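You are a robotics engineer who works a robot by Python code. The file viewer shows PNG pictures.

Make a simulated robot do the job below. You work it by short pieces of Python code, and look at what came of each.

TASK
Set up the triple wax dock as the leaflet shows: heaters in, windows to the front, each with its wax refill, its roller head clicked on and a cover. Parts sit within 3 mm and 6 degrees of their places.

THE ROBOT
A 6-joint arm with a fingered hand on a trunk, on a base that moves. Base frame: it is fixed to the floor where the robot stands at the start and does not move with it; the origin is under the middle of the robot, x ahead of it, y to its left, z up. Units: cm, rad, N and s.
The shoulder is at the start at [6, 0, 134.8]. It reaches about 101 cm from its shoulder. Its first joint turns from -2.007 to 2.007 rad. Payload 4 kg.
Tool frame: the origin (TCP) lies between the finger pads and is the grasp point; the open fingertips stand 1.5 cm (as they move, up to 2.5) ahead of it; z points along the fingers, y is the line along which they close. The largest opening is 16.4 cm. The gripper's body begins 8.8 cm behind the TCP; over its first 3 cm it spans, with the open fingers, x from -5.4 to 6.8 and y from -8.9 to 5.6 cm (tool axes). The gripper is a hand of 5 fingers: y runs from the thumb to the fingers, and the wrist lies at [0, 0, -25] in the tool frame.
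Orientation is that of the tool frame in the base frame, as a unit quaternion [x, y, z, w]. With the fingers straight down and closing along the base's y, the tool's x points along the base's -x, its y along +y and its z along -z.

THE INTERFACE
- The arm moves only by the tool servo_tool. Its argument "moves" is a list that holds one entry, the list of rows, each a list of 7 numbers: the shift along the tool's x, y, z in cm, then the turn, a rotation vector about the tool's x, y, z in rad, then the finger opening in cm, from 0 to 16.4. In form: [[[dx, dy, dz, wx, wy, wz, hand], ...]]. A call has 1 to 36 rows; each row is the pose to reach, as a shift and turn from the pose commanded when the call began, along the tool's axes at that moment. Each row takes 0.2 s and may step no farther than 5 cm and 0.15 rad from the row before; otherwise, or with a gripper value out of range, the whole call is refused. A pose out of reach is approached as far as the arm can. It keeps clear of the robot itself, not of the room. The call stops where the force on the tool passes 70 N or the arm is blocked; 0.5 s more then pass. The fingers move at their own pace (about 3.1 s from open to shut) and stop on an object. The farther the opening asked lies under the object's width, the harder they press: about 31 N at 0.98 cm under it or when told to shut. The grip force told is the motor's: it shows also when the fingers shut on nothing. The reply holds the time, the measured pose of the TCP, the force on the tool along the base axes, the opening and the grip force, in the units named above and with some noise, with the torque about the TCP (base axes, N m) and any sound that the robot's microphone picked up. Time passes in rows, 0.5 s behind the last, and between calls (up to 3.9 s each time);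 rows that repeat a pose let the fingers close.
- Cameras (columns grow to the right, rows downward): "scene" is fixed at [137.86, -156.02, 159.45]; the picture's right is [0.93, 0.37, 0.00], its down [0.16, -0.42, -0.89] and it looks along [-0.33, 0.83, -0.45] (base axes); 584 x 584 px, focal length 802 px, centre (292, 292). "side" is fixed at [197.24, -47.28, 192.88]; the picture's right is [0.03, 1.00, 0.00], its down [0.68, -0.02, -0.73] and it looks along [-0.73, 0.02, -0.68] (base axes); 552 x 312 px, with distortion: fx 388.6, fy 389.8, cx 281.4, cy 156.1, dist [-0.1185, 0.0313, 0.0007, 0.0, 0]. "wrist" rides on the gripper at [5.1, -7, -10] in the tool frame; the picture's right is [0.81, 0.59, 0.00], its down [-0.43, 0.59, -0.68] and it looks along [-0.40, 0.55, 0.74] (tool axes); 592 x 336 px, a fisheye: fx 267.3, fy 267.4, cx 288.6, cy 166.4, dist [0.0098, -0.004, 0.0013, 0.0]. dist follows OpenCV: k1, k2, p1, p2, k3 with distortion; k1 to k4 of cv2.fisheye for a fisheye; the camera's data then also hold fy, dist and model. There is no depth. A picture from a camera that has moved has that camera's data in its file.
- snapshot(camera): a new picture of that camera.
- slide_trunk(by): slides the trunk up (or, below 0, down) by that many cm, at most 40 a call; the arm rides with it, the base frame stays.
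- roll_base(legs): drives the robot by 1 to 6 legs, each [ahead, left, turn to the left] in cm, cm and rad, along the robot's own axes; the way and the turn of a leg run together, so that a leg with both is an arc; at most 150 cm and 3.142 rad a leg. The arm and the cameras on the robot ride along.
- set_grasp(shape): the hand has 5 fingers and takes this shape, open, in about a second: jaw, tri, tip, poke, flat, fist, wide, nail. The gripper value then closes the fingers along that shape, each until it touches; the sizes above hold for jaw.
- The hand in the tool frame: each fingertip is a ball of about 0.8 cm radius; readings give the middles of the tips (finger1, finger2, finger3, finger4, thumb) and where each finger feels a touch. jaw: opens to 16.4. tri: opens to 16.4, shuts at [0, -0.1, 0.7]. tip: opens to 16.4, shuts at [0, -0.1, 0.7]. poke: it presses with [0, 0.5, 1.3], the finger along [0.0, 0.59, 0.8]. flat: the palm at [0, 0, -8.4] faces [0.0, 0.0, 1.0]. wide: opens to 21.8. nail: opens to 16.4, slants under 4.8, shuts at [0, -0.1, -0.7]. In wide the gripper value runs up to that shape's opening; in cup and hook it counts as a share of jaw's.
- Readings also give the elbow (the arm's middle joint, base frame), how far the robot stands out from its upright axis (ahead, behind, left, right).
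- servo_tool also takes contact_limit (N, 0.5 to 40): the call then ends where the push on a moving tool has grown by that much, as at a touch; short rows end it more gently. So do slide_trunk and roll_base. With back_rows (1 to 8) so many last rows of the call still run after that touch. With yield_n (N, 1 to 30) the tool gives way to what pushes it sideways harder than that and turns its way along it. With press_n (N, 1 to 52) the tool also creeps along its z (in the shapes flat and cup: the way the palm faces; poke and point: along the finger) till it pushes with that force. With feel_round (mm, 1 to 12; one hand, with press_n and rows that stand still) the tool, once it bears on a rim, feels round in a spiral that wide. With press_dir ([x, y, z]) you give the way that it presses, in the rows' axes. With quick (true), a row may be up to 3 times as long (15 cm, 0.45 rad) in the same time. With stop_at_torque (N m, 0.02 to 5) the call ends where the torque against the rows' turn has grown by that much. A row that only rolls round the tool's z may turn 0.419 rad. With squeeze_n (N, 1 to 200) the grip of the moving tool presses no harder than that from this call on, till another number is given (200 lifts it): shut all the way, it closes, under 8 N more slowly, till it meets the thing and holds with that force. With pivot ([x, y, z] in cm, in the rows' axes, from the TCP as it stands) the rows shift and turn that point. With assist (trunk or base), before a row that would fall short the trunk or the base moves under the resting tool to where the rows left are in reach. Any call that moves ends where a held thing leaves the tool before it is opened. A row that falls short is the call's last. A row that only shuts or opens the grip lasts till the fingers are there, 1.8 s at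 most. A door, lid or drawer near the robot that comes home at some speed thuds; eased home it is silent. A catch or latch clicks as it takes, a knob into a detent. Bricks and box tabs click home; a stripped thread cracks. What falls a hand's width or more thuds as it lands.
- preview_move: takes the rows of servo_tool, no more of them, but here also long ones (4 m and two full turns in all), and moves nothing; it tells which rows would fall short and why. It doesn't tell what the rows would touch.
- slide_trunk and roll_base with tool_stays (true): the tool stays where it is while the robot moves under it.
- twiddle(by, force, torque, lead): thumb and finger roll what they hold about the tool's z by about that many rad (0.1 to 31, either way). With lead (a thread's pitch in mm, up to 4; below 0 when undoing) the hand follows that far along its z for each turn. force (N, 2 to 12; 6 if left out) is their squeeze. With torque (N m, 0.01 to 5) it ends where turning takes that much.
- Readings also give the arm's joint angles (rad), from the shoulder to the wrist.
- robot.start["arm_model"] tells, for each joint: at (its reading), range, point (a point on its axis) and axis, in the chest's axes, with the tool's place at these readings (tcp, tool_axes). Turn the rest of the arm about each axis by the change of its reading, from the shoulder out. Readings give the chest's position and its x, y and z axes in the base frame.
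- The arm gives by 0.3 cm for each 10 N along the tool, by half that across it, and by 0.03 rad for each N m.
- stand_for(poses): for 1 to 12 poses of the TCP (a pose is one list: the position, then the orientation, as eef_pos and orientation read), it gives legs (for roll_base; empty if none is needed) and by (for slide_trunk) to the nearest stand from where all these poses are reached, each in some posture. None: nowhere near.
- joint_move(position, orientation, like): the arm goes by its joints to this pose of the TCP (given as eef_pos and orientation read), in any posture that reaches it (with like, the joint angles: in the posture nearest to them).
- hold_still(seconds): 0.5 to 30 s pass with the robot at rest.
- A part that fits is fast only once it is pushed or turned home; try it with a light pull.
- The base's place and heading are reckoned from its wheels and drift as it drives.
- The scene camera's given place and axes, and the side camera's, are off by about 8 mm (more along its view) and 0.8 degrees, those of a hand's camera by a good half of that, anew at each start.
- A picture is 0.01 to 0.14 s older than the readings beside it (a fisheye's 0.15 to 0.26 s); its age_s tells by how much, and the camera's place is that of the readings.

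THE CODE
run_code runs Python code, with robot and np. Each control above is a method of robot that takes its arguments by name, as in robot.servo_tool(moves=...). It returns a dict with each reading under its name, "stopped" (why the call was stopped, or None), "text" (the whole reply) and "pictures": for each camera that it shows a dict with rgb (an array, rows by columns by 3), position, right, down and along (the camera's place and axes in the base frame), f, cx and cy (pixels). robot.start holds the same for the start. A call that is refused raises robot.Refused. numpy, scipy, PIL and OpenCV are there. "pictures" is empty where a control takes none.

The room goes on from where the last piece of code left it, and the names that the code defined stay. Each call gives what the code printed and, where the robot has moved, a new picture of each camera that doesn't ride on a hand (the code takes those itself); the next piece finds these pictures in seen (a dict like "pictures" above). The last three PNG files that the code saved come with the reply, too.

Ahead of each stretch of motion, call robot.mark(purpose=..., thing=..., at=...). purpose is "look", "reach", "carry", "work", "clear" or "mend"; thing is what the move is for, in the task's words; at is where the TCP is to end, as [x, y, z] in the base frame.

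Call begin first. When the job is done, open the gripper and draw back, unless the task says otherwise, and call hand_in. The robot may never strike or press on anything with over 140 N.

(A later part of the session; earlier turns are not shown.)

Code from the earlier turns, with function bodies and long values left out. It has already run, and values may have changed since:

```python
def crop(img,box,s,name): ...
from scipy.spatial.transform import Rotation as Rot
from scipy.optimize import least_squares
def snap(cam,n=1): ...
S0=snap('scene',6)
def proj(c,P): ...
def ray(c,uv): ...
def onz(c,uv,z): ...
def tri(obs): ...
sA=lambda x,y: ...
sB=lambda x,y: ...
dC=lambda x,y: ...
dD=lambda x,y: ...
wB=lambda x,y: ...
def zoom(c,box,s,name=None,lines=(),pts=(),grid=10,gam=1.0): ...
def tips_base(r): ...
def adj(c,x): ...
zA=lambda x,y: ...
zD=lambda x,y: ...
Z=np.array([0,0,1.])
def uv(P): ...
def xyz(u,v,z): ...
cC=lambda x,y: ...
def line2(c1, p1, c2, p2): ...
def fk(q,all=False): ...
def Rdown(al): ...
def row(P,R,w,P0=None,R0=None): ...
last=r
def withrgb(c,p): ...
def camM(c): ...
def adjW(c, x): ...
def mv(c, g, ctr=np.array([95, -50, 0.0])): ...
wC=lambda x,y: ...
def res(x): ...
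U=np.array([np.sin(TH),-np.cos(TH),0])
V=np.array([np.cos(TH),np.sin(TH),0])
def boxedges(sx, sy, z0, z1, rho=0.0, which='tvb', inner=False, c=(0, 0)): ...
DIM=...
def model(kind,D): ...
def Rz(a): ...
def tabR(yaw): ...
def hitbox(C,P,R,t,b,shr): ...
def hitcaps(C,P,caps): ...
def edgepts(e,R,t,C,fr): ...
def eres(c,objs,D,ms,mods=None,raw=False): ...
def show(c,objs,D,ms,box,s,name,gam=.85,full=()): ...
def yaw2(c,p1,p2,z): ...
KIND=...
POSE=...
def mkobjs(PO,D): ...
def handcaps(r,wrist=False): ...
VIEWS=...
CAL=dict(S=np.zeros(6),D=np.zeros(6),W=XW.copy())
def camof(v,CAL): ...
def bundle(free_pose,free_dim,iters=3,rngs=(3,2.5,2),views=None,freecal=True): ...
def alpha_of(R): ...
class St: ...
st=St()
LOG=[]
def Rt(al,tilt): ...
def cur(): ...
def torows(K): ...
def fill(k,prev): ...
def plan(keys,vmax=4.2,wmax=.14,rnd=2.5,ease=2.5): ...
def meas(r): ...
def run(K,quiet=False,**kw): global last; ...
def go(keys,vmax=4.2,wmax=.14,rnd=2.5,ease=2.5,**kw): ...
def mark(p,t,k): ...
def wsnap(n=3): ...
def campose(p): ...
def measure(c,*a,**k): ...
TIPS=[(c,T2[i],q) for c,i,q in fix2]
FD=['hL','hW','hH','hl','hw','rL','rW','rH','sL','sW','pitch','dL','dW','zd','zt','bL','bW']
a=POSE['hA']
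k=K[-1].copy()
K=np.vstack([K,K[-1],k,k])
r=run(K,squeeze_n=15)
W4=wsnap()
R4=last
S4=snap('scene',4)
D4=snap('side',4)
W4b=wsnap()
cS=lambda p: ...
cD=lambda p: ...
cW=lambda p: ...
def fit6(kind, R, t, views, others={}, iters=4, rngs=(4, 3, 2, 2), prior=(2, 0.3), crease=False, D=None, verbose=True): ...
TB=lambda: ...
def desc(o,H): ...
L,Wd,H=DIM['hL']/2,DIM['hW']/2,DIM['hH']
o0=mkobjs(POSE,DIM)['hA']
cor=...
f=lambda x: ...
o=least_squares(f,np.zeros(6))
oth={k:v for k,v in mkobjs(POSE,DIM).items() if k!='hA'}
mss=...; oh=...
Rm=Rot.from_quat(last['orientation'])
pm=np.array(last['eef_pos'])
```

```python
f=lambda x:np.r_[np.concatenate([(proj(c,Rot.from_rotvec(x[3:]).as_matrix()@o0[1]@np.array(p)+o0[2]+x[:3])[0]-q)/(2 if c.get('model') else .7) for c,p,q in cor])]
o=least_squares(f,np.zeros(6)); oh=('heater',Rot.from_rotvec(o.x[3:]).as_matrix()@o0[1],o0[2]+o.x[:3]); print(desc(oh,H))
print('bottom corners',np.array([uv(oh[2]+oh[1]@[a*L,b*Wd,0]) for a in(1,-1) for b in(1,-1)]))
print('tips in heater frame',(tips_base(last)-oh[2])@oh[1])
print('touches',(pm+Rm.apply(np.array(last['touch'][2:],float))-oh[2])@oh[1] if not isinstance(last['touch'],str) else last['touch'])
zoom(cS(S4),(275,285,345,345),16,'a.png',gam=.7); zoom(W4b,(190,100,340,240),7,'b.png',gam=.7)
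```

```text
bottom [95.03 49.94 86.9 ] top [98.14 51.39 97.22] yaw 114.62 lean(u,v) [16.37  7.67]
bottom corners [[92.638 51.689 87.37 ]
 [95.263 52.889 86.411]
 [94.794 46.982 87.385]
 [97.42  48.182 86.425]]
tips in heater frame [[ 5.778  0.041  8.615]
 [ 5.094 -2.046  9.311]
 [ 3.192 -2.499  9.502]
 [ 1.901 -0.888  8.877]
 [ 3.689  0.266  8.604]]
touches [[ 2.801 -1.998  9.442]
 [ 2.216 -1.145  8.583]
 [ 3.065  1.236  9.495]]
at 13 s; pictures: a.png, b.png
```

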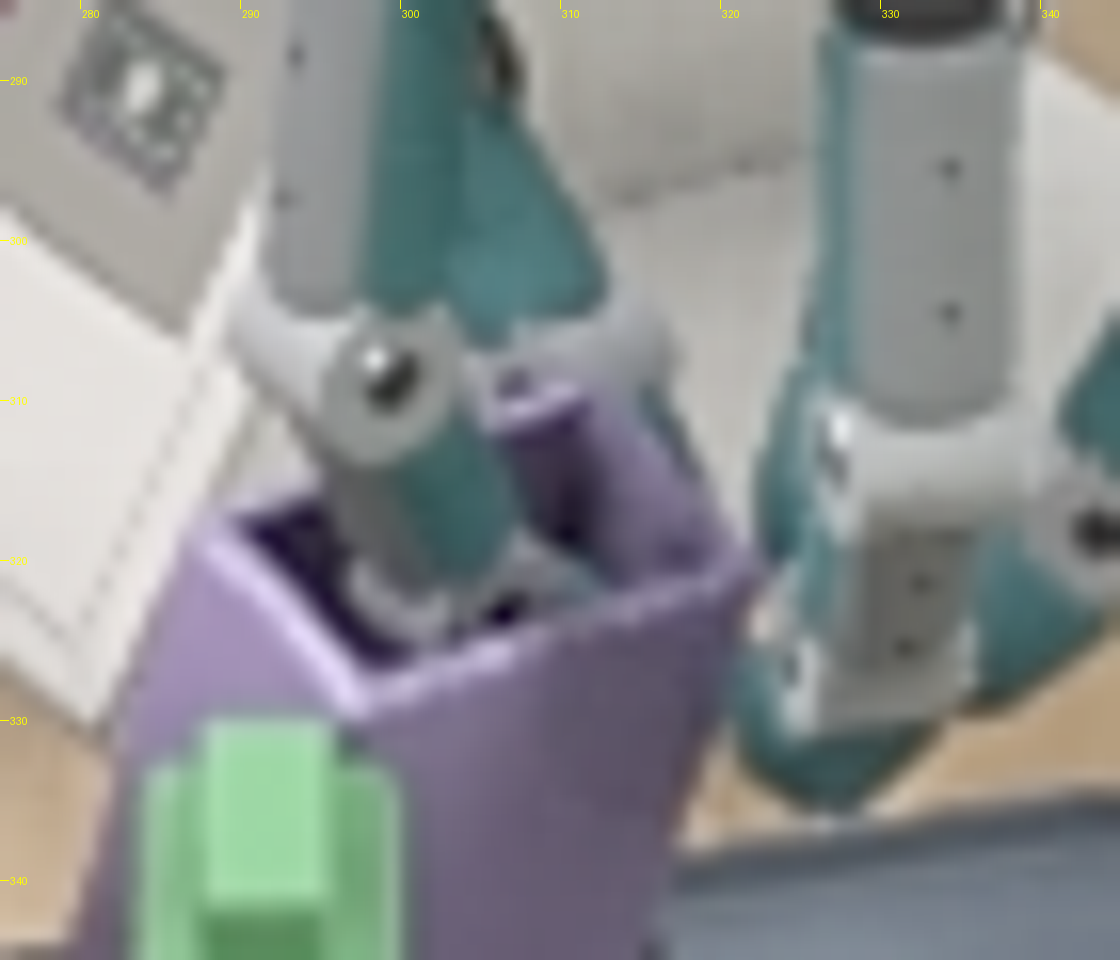

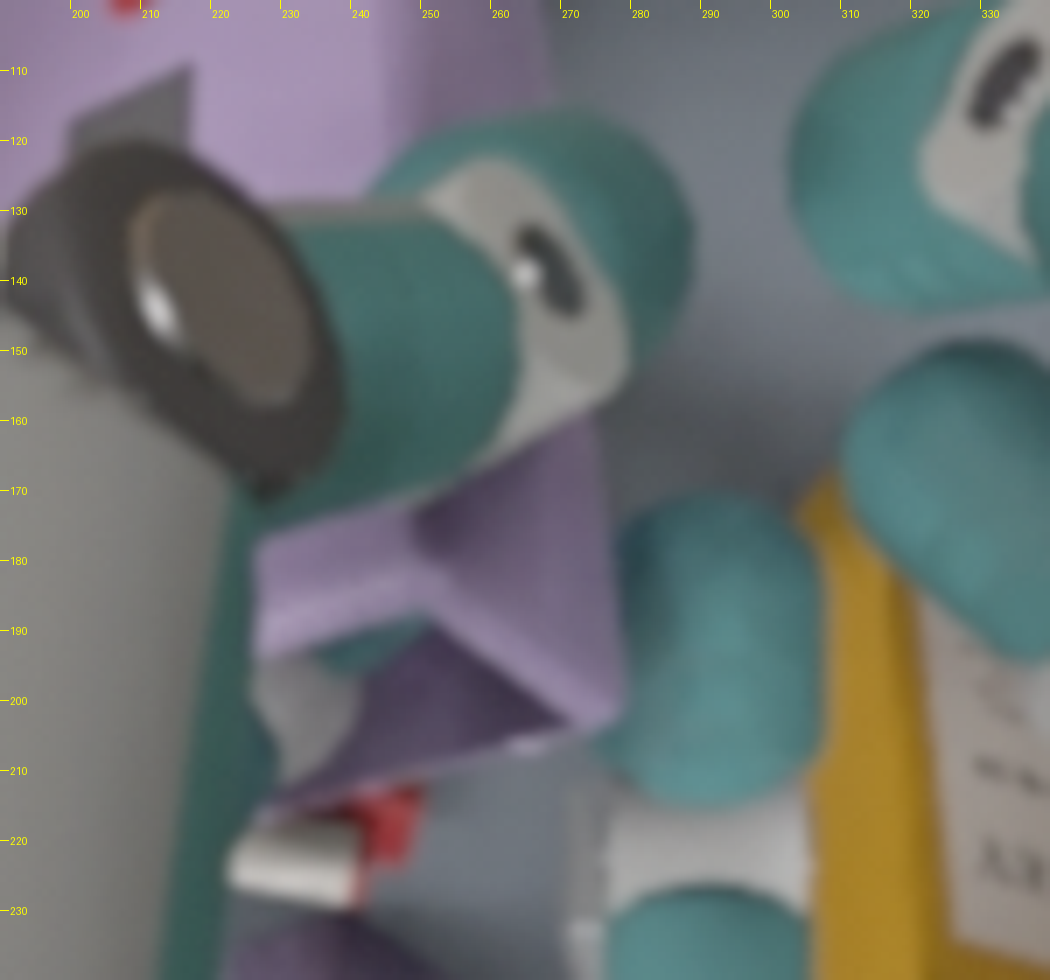

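```python
mark('mend','heater',(93.2,54.1,95.7))
K=plan([(93.15,54.15,95.7,-47.6,5.0)],vmax=.55); K[:,4]=np.minimum(5,np.linspace(2.6,6.2,len(K))); print(K.round(2))
r=run(K); print(r['text'])
W5=wsnap(); S5=snap('scene',3)
zoom(cS(S5),(235,260,385,420),7,'a.png',pts=tips_base(last)); zoom(W5,(40,0,450,336),3.2,'c.png',grid=20,gam=.8)
```

```text
[[ 96.55  55.28  95.7  -54.26   2.6    0.     0.  ]
 [ 96.32  55.21  95.7  -53.8    3.     0.     0.  ]
 [ 95.93  55.08  95.7  -53.03   3.4    0.     0.  ]
 [ 95.41  54.9   95.7  -52.03   3.8    0.     0.  ]
 [ 94.89  54.73  95.7  -51.01   4.2    0.     0.  ]
 [ 94.37  54.56  95.7  -49.99   4.6    0.     0.  ]
 [ 93.86  54.39  95.7  -48.98   5.     0.     0.  ]
 [ 93.46  54.25  95.7  -48.21   5.     0.     0.  ]
 [ 93.23  54.18  95.7  -47.75   5.     0.     0.  ]
 [ 93.15  54.15  95.7  -47.6    5.     0.     0.  ]]
n 10 cmd [ 93.15  54.15  95.7  -47.6    5.     0.     0.  ] 
   got [ 93.12  53.95  95.76 -47.58   4.97  -0.11  -0.01] F [ 0.6  0.2 -0.5] Tq [ 0.01 -0.03  0.02] grip 0.1 stop: None
time: 15.3
eef_pos: [98.6, -43.12, 95.76]
orientation: [0.773, 0.634, -0.001, 0.0]
force: [0.5, -0.4, -0.5]
wrist_torque: [-0.02, -0.03, 0.02]
width: 4.97
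finger_force: 0.1
shape: jaw
fingertips: [[3.17, -0.99, 0.73], [1.95, 2.72, 0.6], [-1.96, 2.75, 0.66], [-3.06, -0.97, 0.61], [-0.04, -3.34, 0.72]]
joint angles: [0.51, 0.82, 0.0, 1.888, -0.005, 0.431, 0.34]
elbow: [78.22, -45.71, 155.98]
joints allow a turn about the tool's z of: [2.618, -3.316]
trunk travel left (down, up): [-87.6, 11.4]
robot x, y, heading: [45.53, -53.62, 0.651]
stands out: [56.3, 31.1, 31.1, 31.3]
chest position: [45.45, -53.61, 134.78]
chest axes: [[0.7952, 0.6063, -0.0015], [-0.6063, 0.7952, 0.0002], [0.0014, 0.0008, 1.0]]
at 15 s; pictures: scene, side, a.png, c.png
```

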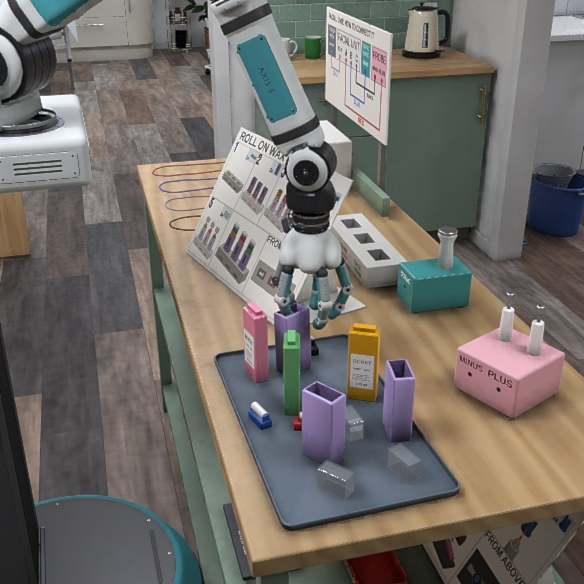

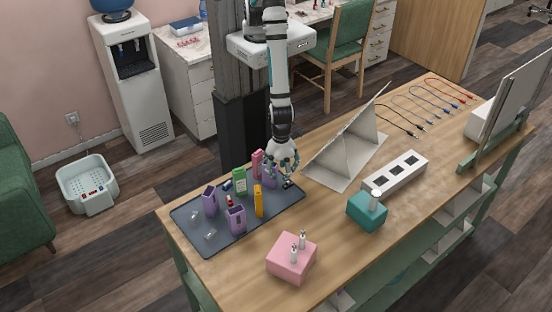

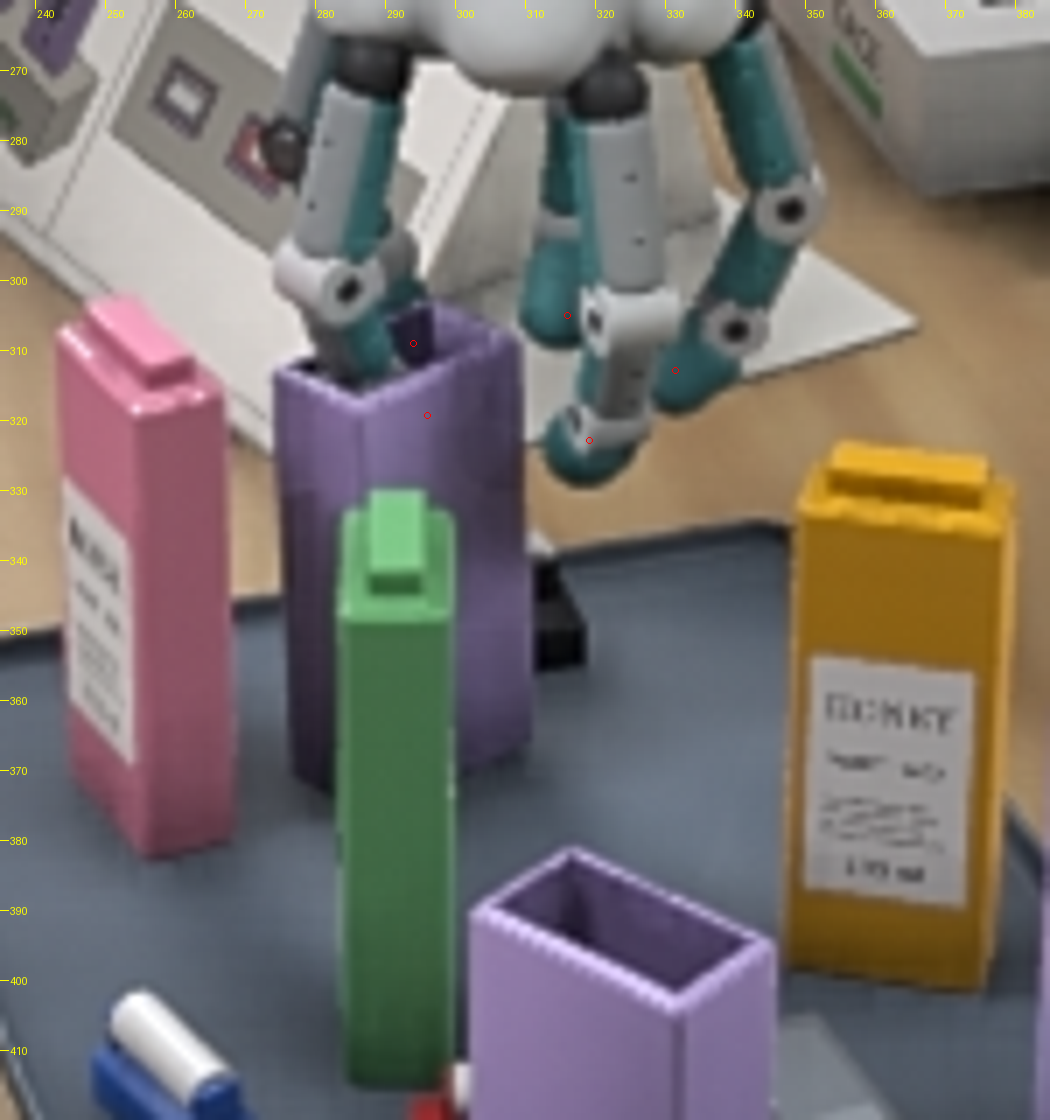

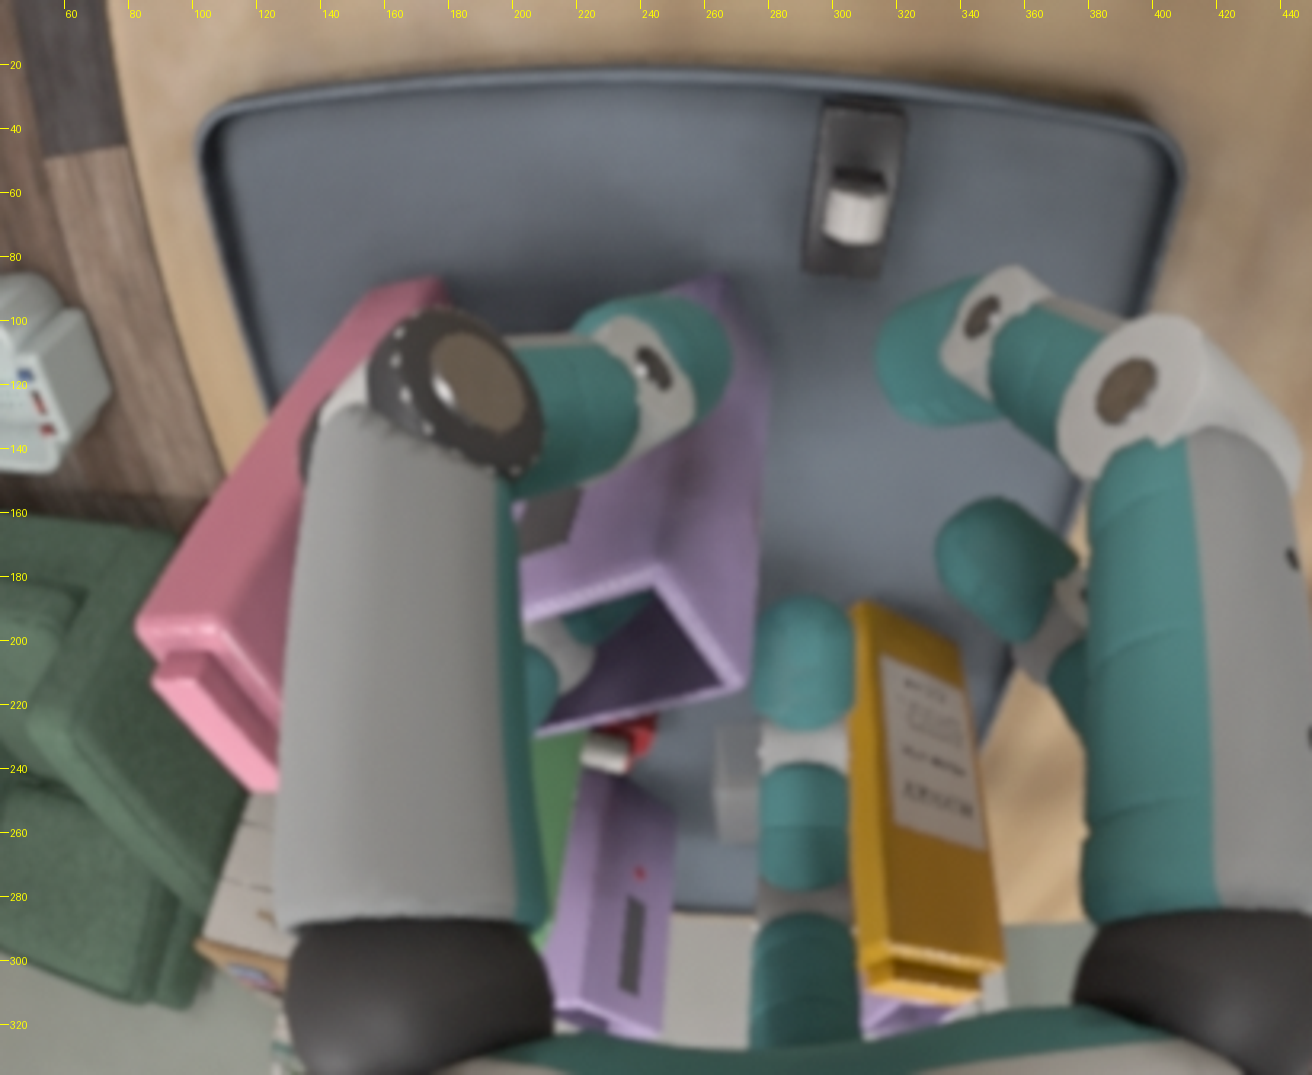

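```python
mark('mend','heater',(95.1,50.1,104.5))
r=go([(93.15,54.15,100.6),(95.1,50.3,104.5,-64)],vmax=2.2,rnd=1.0)
r=robot.set_grasp(shape='tri'); last=r; st.w=16.4; print(r['text'])
W6=wsnap(); S6=snap('scene',3); D6=snap('side',3); R6=last
zoom(cS(S6),(190,180,400,390),5.5,'a.png',pts=tips_base(last)); zoom(cD(D6),(220,100,320,200),10,'b.png',pts=tips_base(last)); zoom(W6,(0,0,592,336),2.5,'c.png',grid=50,gam=.8)
```

```text
n 8 cmd [ 95.1  50.3 104.5 -64.    5.    0.    0. ] 
   got [ 95.1   50.12 104.6  -64.03   4.97  -0.11   0.01] F [-0.1 -0.1 -0.7] Tq [ 0.   -0.03 -0.03] grip 0.0 stop: None
time: 18.3
eef_pos: [96.7, -46.96, 104.63]
orientation: [0.856, 0.517, -0.001, 0.0]
force: [0.4, -0.4, 0.1]
wrist_torque: [-0.06, 0.02, 0.0]
width: 15.64
finger_force: 0.0
shape: tri
fingertips: [[10.98, -3.58, -0.88], [5.19, 7.22, 0.69], [-5.17, 7.12, 0.66], [-10.61, -3.45, -0.54], [-0.01, -8.88, 0.69]]
joint angles: [0.586, 0.571, 0.0, 2.025, -0.003, 0.545, 0.552]
elbow: [72.38, -48.68, 162.29]
trunk travel left (down, up): [-87.6, 11.4]
robot x, y, heading: [45.53, -53.62, 0.651]
stands out: [54.8, 31.1, 31.1, 35.6]
chest position: [45.41, -53.63, 134.78]
chest axes: [[0.7952, 0.6063, -0.0012], [-0.6063, 0.7952, 0.0002], [0.0011, 0.0006, 1.0]]
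at 18 s; pictures: scene, side, a.png, b.png, c.png
```

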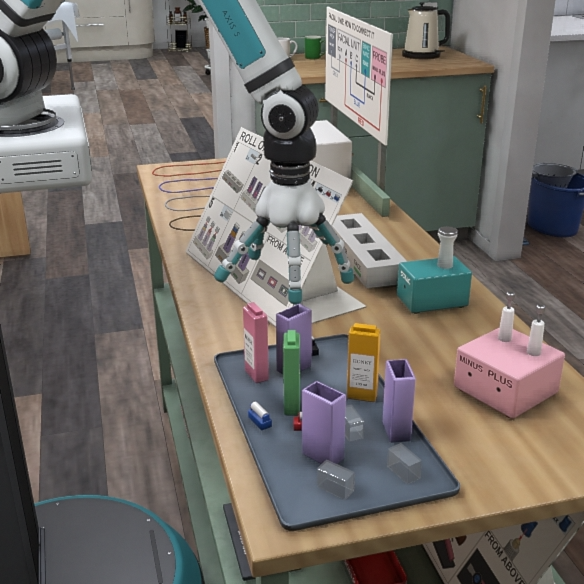

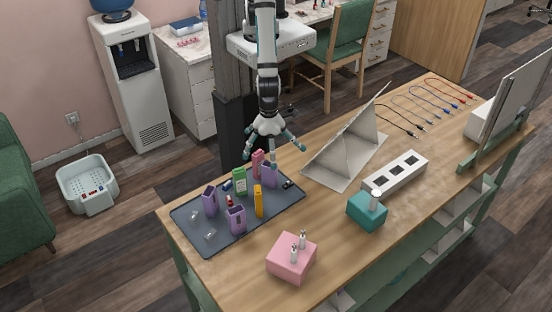

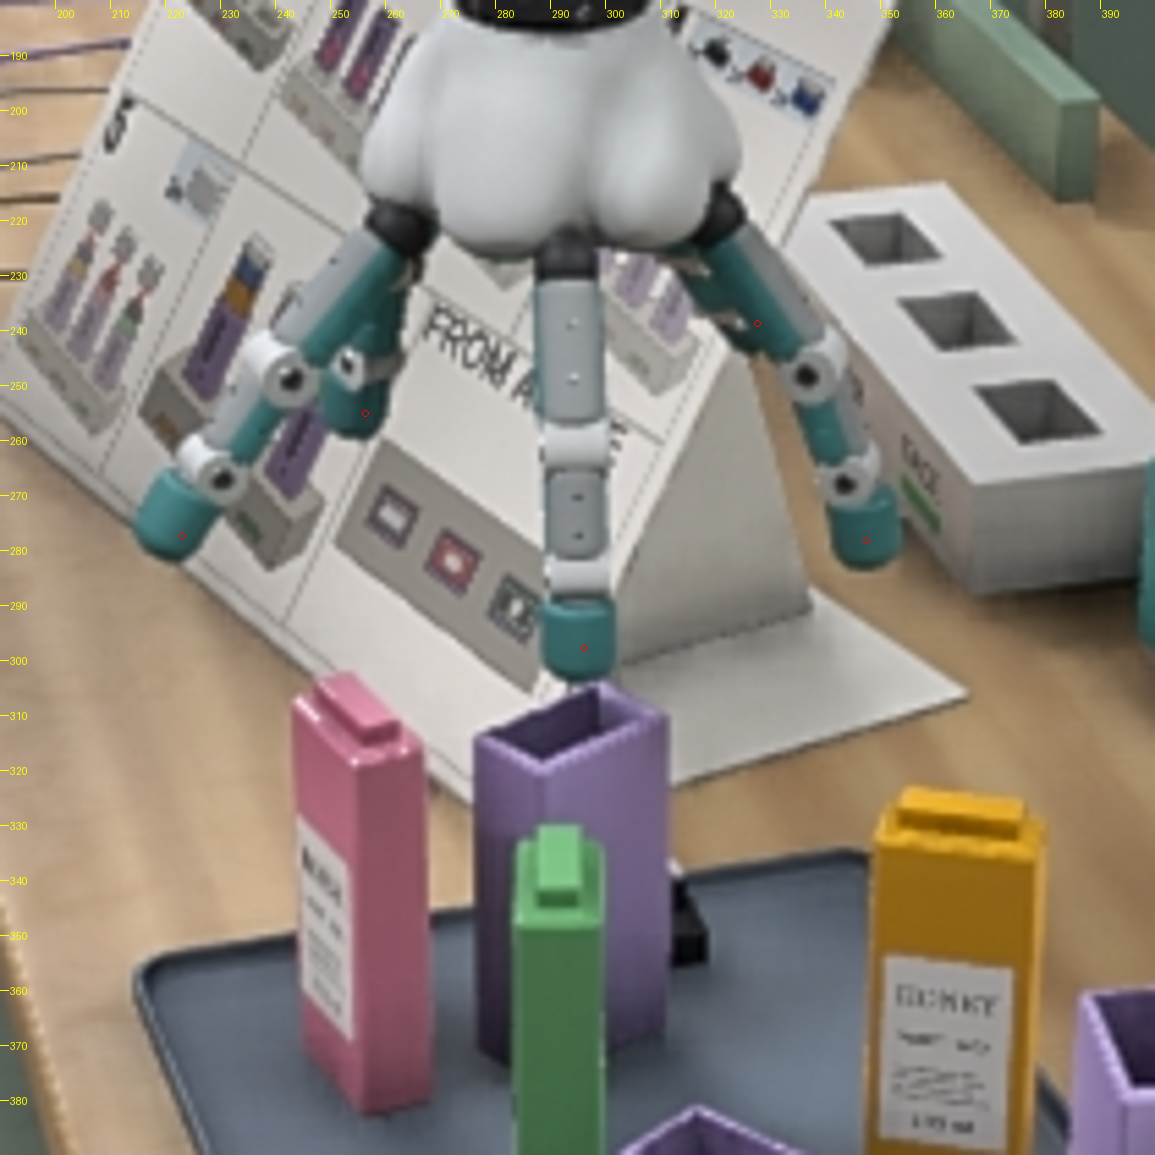

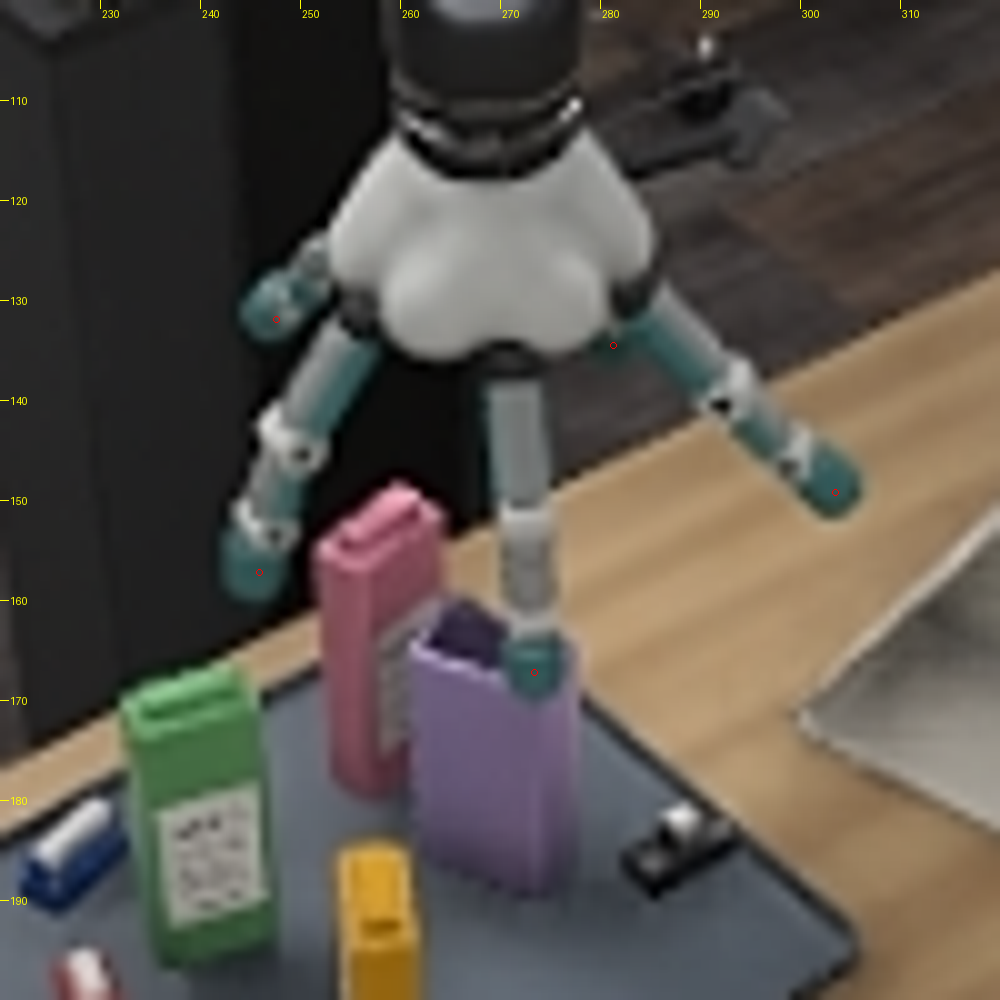

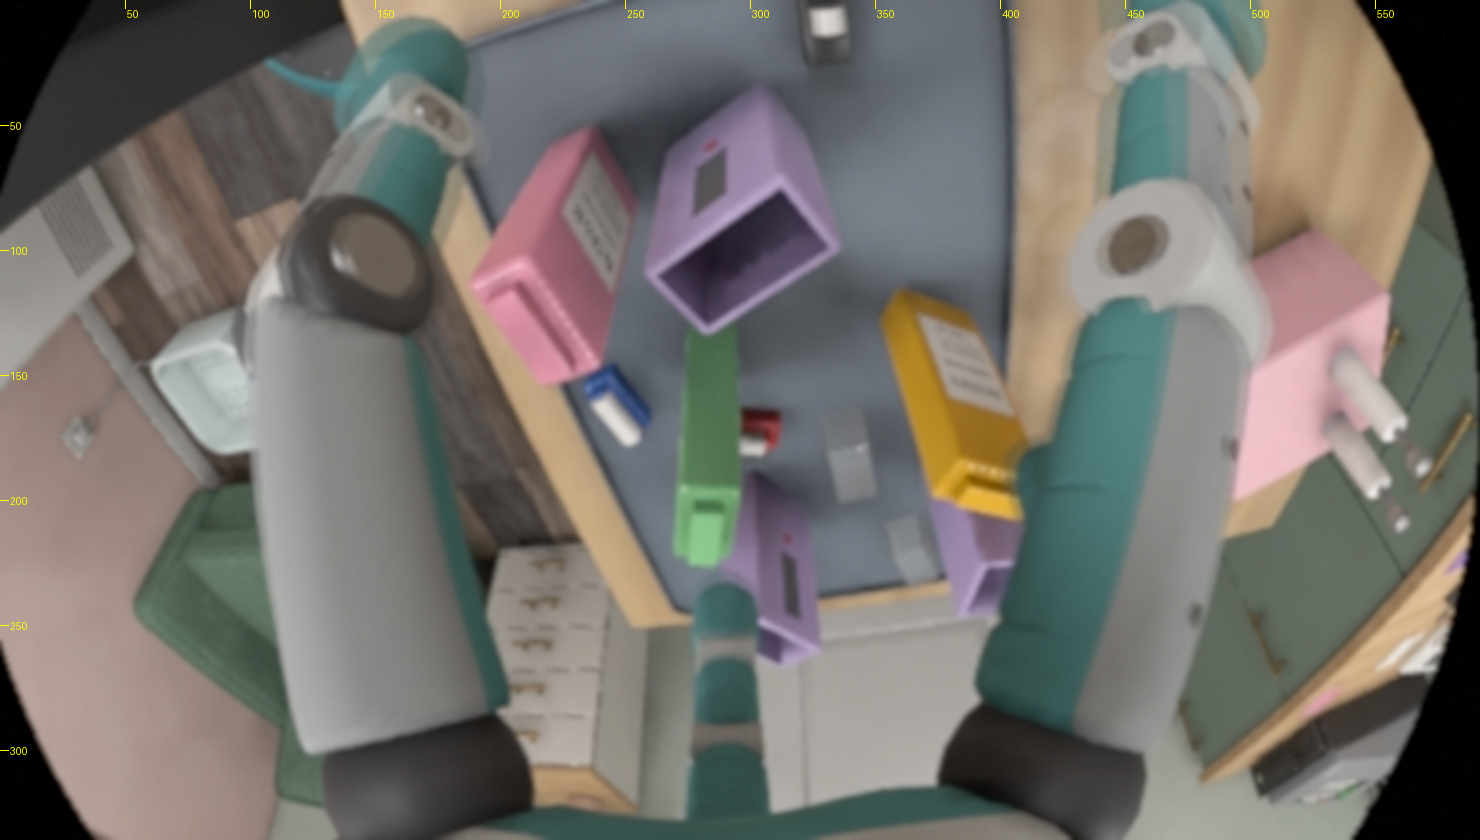

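```python
KIND['hA2']='heater'; POSE['hA2']=[95.2,50.4,117]
for v in VIEWS: v['gone']=['hA2']
VIEWS.append(dict(id='W',pic=W6,names=['hA2','hC','pink','green','honey','black','red','blue'],caps=handcaps(R6,True),gone=['hA']))
VIEWS.append(dict(id='S',pic=S6,names=['hA2'],caps=handcaps(R6),gone=['hA']))
VIEWS.append(dict(id='D',pic=D6,names=['hA2'],caps=handcaps(R6),gone=['hA']))
VIEWS.append(dict(id='W',pic=W4b,names=['pink','honey','black'],caps=handcaps(R4,True),gone=['hA','hA2'],mask=np.add.outer(np.zeros(336),(np.arange(592)>170)&(np.arange(592)<268))>0))
T6=tips_base(R6); sE=lambda x,y:(190+x/5.5,180+y/5.5); dE=lambda x,y:(220+x/10,100+y/10)
TIPS+=[('S',T6[2],sE(578,644)),('S',T6[1],sE(866,536)),('S',T6[4],sE(356,405)),('D',T6[1],dE(533,668)),('D',T6[2],dE(254,567)),('D',T6[0],dE(830,488))]
FP=['hA','hA2','hB','hC','pink','green','honey','dock','blue','black','red']
bundle(FP,FD,iters=3,rngs=(4,2.5,2))
ob=mkobjs(POSE,DIM); show(camof(VIEWS[4],CAL),ob,DIM,VIEWS[4]['ms'],(170,0,440,280),4.5,'c.png',full=['cov2','cov3'])
print([v.get('dx') for v in VIEWS]); print([np.round(proj(camof(dict(id=c,pic=S0),CAL),P)[0]-q,1) for c,P,q in TIPS])
```

```text
cost 1125.4 [('S', 625, 0.17), ('D', 292, 0.16), ('W', 424, 0.34), ('W', 479, 0.26), ('W', 465, 0.33), ('S', 77, 0.23), ('D', 24, 0.19), ('W', 178, 0.32)]
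cost 897.5 [('S', 595, 0.17), ('D', 292, 0.16), ('W', 428, 0.33), ('W', 474, 0.25), ('W', 462, 0.26), ('S', 81, 0.26), ('D', 27, 0.26), ('W', 174, 0.32)]
cost 803.5 [('S', 594, 0.17), ('D', 293, 0.15), ('W', 420, 0.3), ('W', 469, 0.24), ('W', 460, 0.26), ('S', 81, 0.26), ('D', 27, 0.19), ('W', 172, 0.3)]
hA [ 96.74  55.34 125.41] [0.03 0.03 0.23]
hA2 [ 95.58  50.37 118.5 ] [0.03 0.03 0.29]
hB [116.23  60.52  -8.09] [0.05 0.05 0.23]
hC [119.    48.38  33.85] [0.05 0.04 0.39]
pink [95.97 43.93 13.1 ] [0.03 0.03 0.33]
green [106.26  47.22 -15.16] [0.03 0.03 0.36]
honey [106.29  58.51  61.18] [0.04 0.03 0.44]
dock [55.7  76.53  0.02] [0.13 0.11 0.14]
blue [108.44  41.59  17.14] [0.05 0.04 0.76]
black [90.37 54.66  0.91] [0.05 0.04 0.93]
red [111.75  48.01  74.85] [0.04 0.05 0.99]
{'hL': (5.21, 0.02), 'hW': (3.05, 0.01), 'hH': (10.96, 0.03), 'hl': (4.6, 0.01), 'hw': (2.41, 0.01), 'rL': (4.43, 0.01), 'rW': (2.29, 0.01), 'rH': (12.27, 0.03), 'sL': (5.56, 0.04), 'sW': (3.38, 0.03), 'pitch': (8.92, 0.03), 'dL': (28.67, 0.09), 'dW': (8.83, 0.04), 'zd': (90.73, 0.07), 'zt': (86.15, 0.06), 'bL': (4.42, 0.05), 'bW': (1.76, 0.02)}
{'S': array([-0.255,  0.337, -0.315,  0.   ,  0.001, -0.   ]), 'D': array([-0.32 , -0.391, -0.625,  0.002,  0.002, -0.001]), 'W': array([-0.193, -0.608, -0.286,  0.004, -0.001,  0.001])} [0.041 0.045 0.048 0.001 0.002 0.002]
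[None, None, array([-0.069,  0.036, -0.017, -0.   , -0.001, -0.001]), array([ 0.028, -0.095,  0.087,  0.001,  0.   , -0.   ]), array([ 0.059,  0.044,  0.04 , -0.001,  0.   , -0.001]), None, None, array([-0.021,  0.004, -0.115, -0.   , -0.   ,  0.002])]
[array([ 1.5, -0.4]), array([ 0.7, -0.6]), array([-0.3,  0.6]), array([ 0.9, -0.2]), array([ 0.6, -0.2]), array([-0.1, -0.5]), array([-0.3, -0.2]), array([ 0. , -0.1]), array([1.2, 0. ]), array([-0.4,  0.2]), array([1.6, 1.1]), array([0.3, 0.1]), array([0.8, 0.2]), array([0.5, 0.1])]
at 18 s; pictures: c.png
```

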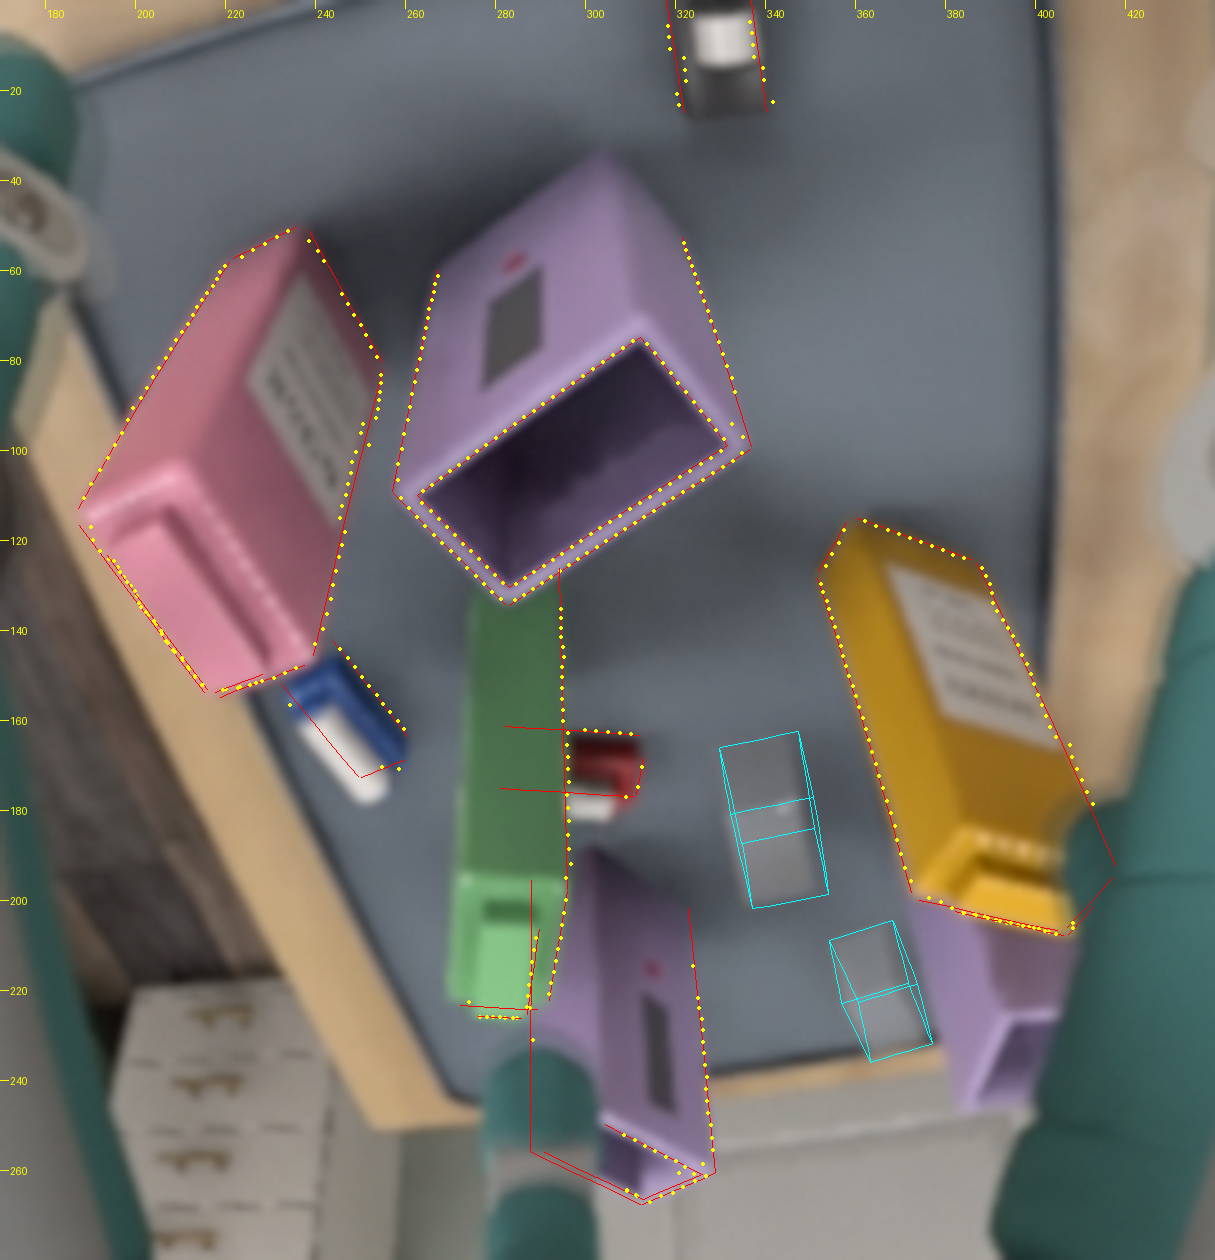

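```python
def axes(al):  # tool x, y in table axes for azimuth al (deg)
    a=np.radians(al); return np.array([-np.cos(a),-np.sin(a)]),np.array([-np.sin(a),np.cos(a)])
def bias(n=4):
    d=np.array([m-k for k,m,s,kw,*_ in LOG[-n:] if not s and not('press_n' in kw)]); return d.mean(0)
print(bias())
a=POSE['hA2']; al=a[2]-180; ex,ey=axes(al); p=np.array(a[:2])+.25*ey-bias()[:2]
mark('reach','heater',(p[0],p[1],96.2))
K=plan([(p[0],p[1],101.5,al,6.0),(p[0],p[1],96.1,al,5.2)],vmax=2.0,rnd=1)
r=run(K); W7=wsnap(1); S7=snap('scene',2); print(r['text'])
zoom(cS(S7),(235,260,385,420),7,'a.png',pts=tips_base(last)); zoom(W7,(130,20,420,290),4,'c.png',grid=20,gam=.8)
ob=mkobjs(POSE,DIM); print((tips_base(last)-ob['hA2'][2])@ob['hA2'][1])
```

```text
[ 0.065 -0.14   0.132  0.047  0.317 -0.172  0.002]
n 15 cmd [ 95.74  50.63  96.1  -61.5    5.2    0.     0.  ] 
   got [ 95.79  50.53  96.15 -61.62   5.11   0.11  -0.12] F [-0.4  0.   0.6] Tq [ 0.02 -0.    0.02] grip 0.2 stop: None
time: 21.8
eef_pos: [97.43, -47.29, 96.15]
orientation: [0.845, 0.535, 0.001, 0.001]
force: [-0.2, 0.3, 0.6]
wrist_torque: [0.01, -0.02, 0.02]
width: 5.11
finger_force: 0.2
shape: tri
fingertips: [[11.31, -3.67, -1.12], [1.89, 2.75, 0.68], [-1.95, 2.77, 0.74], [-11.18, -3.67, -1.02], [0.03, -3.39, 0.73]]
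joint angles: [0.593, 0.789, 0.0, 1.946, -0.002, 0.403, 0.501]
elbow: [77.69, -48.29, 156.85]
joints allow a turn about the tool's z of: [2.443, -3.491]
trunk travel left (down, up): [-87.6, 11.4]
robot x, y, heading: [45.53, -53.62, 0.651]
stands out: [55.1, 31.1, 31.1, 34.0]
chest position: [45.44, -53.63, 134.78]
chest axes: [[0.7952, 0.6063, -0.0014], [-0.6063, 0.7952, 0.0003], [0.0013, 0.0006, 1.0]]
[[ 11.362   3.394  11.113]
 [  1.93   -3.012   9.325]
 [ -1.91   -3.024   9.262]
 [-11.128   3.439  10.999]
 [  0.082   3.132   9.257]]
at 22 s; pictures: scene, side, a.png, c.png
```

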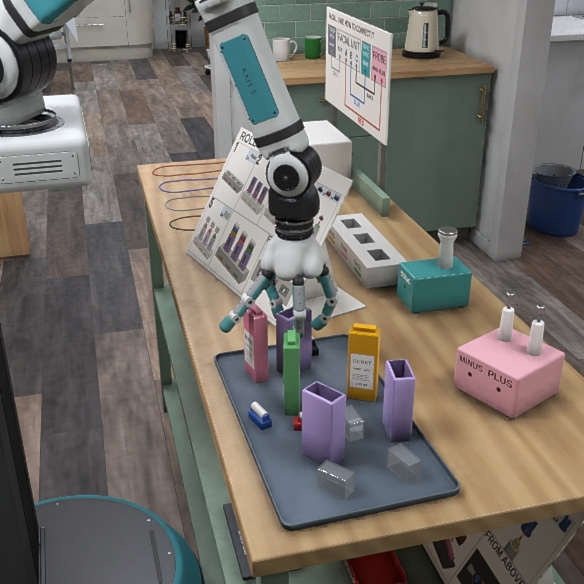

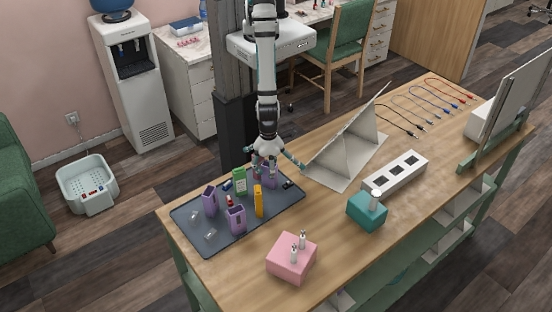

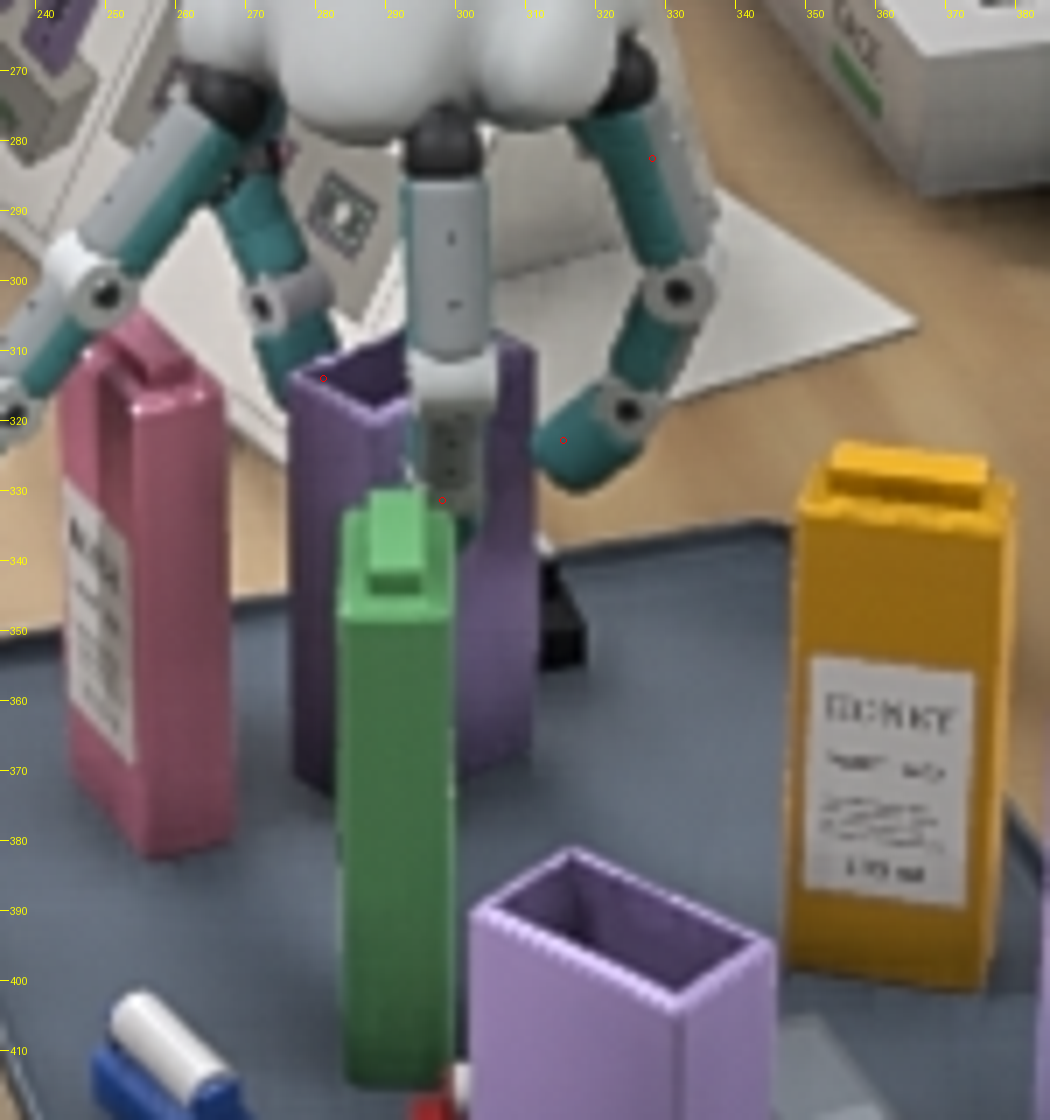

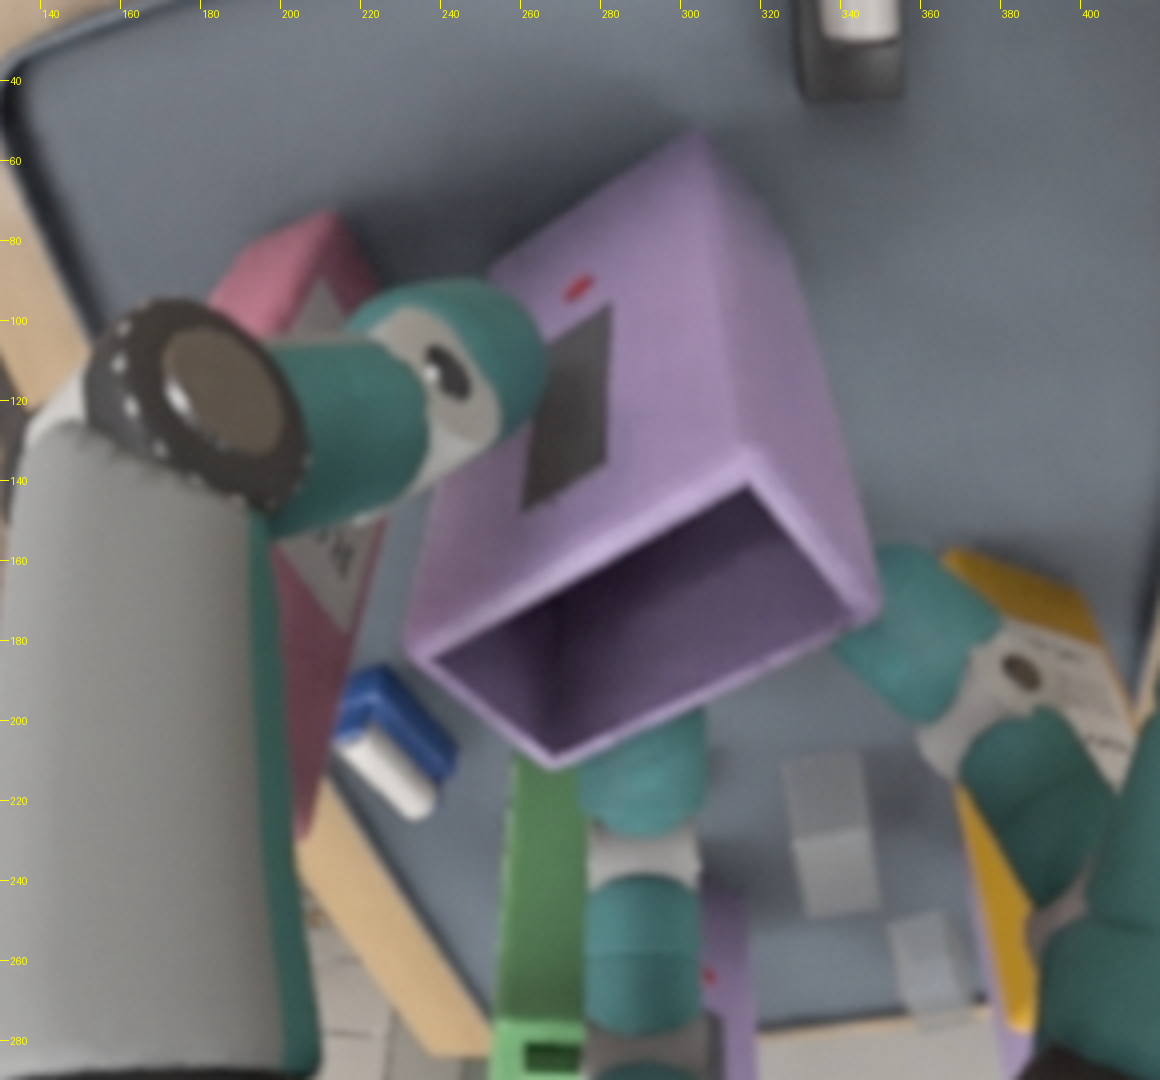

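```python
def grip(w,n=2,**kw):
    k=cur(); k[4]=w; return run([k]*n,**kw)
r=grip(2.6,2,squeeze_n=5); print(r['text'])
W8=wsnap(2); S8=snap('scene',2)
zoom(cS(S8),(235,260,385,420),7,'a.png',pts=tips_base(last)); zoom(W8,(130,20,420,290),4,'c.png',grid=20,gam=.8)
```

```text
n 2 cmd [ 95.74  50.63  96.1  -61.5    2.6    0.     0.  ] 
   got [ 95.79  50.52  96.14 -61.62   3.25   0.11  -0.12] F [ 0.   0.4 -0.7] Tq [ 0.03 -0.01  0.01] grip 5.3 stop: None
time: 23.3
eef_pos: [97.42, -47.3, 96.14]
orientation: [0.845, 0.535, 0.001, 0.001]
force: [0.3, 0.2, -0.7]
mean force: [0.06, -0.13, 0.11]
wrist_torque: [0.01, -0.03, 0.01]
width: 3.25
finger_force: 5.3
shape: tri
fingertips: [[10.1, -3.24, -0.08], [1.38, 1.98, 0.73], [-1.42, 1.97, 0.66], [-10.26, -3.43, -0.25], [0.0, -2.45, 0.65]]
touch: [-, [1.41, 1.41, 0.76], [-1.41, 1.38, 0.64], -, [-0.09, -1.78, 0.66]]
joint angles: [0.593, 0.789, 0.0, 1.946, -0.002, 0.403, 0.501]
elbow: [77.69, -48.29, 156.85]
joints allow a turn about the tool's z of: [2.443, -3.491]
trunk travel left (down, up): [-87.6, 11.4]
robot x, y, heading: [45.53, -53.62, 0.651]
stands out: [54.2, 31.1, 31.1, 33.3]
chest position: [45.45, -53.63, 134.78]
chest axes: [[0.7952, 0.6063, -0.0015], [-0.6063, 0.7952, 0.0004], [0.0014, 0.0006, 1.0]]
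at 23 s; pictures: scene, side, a.png, c.png
```

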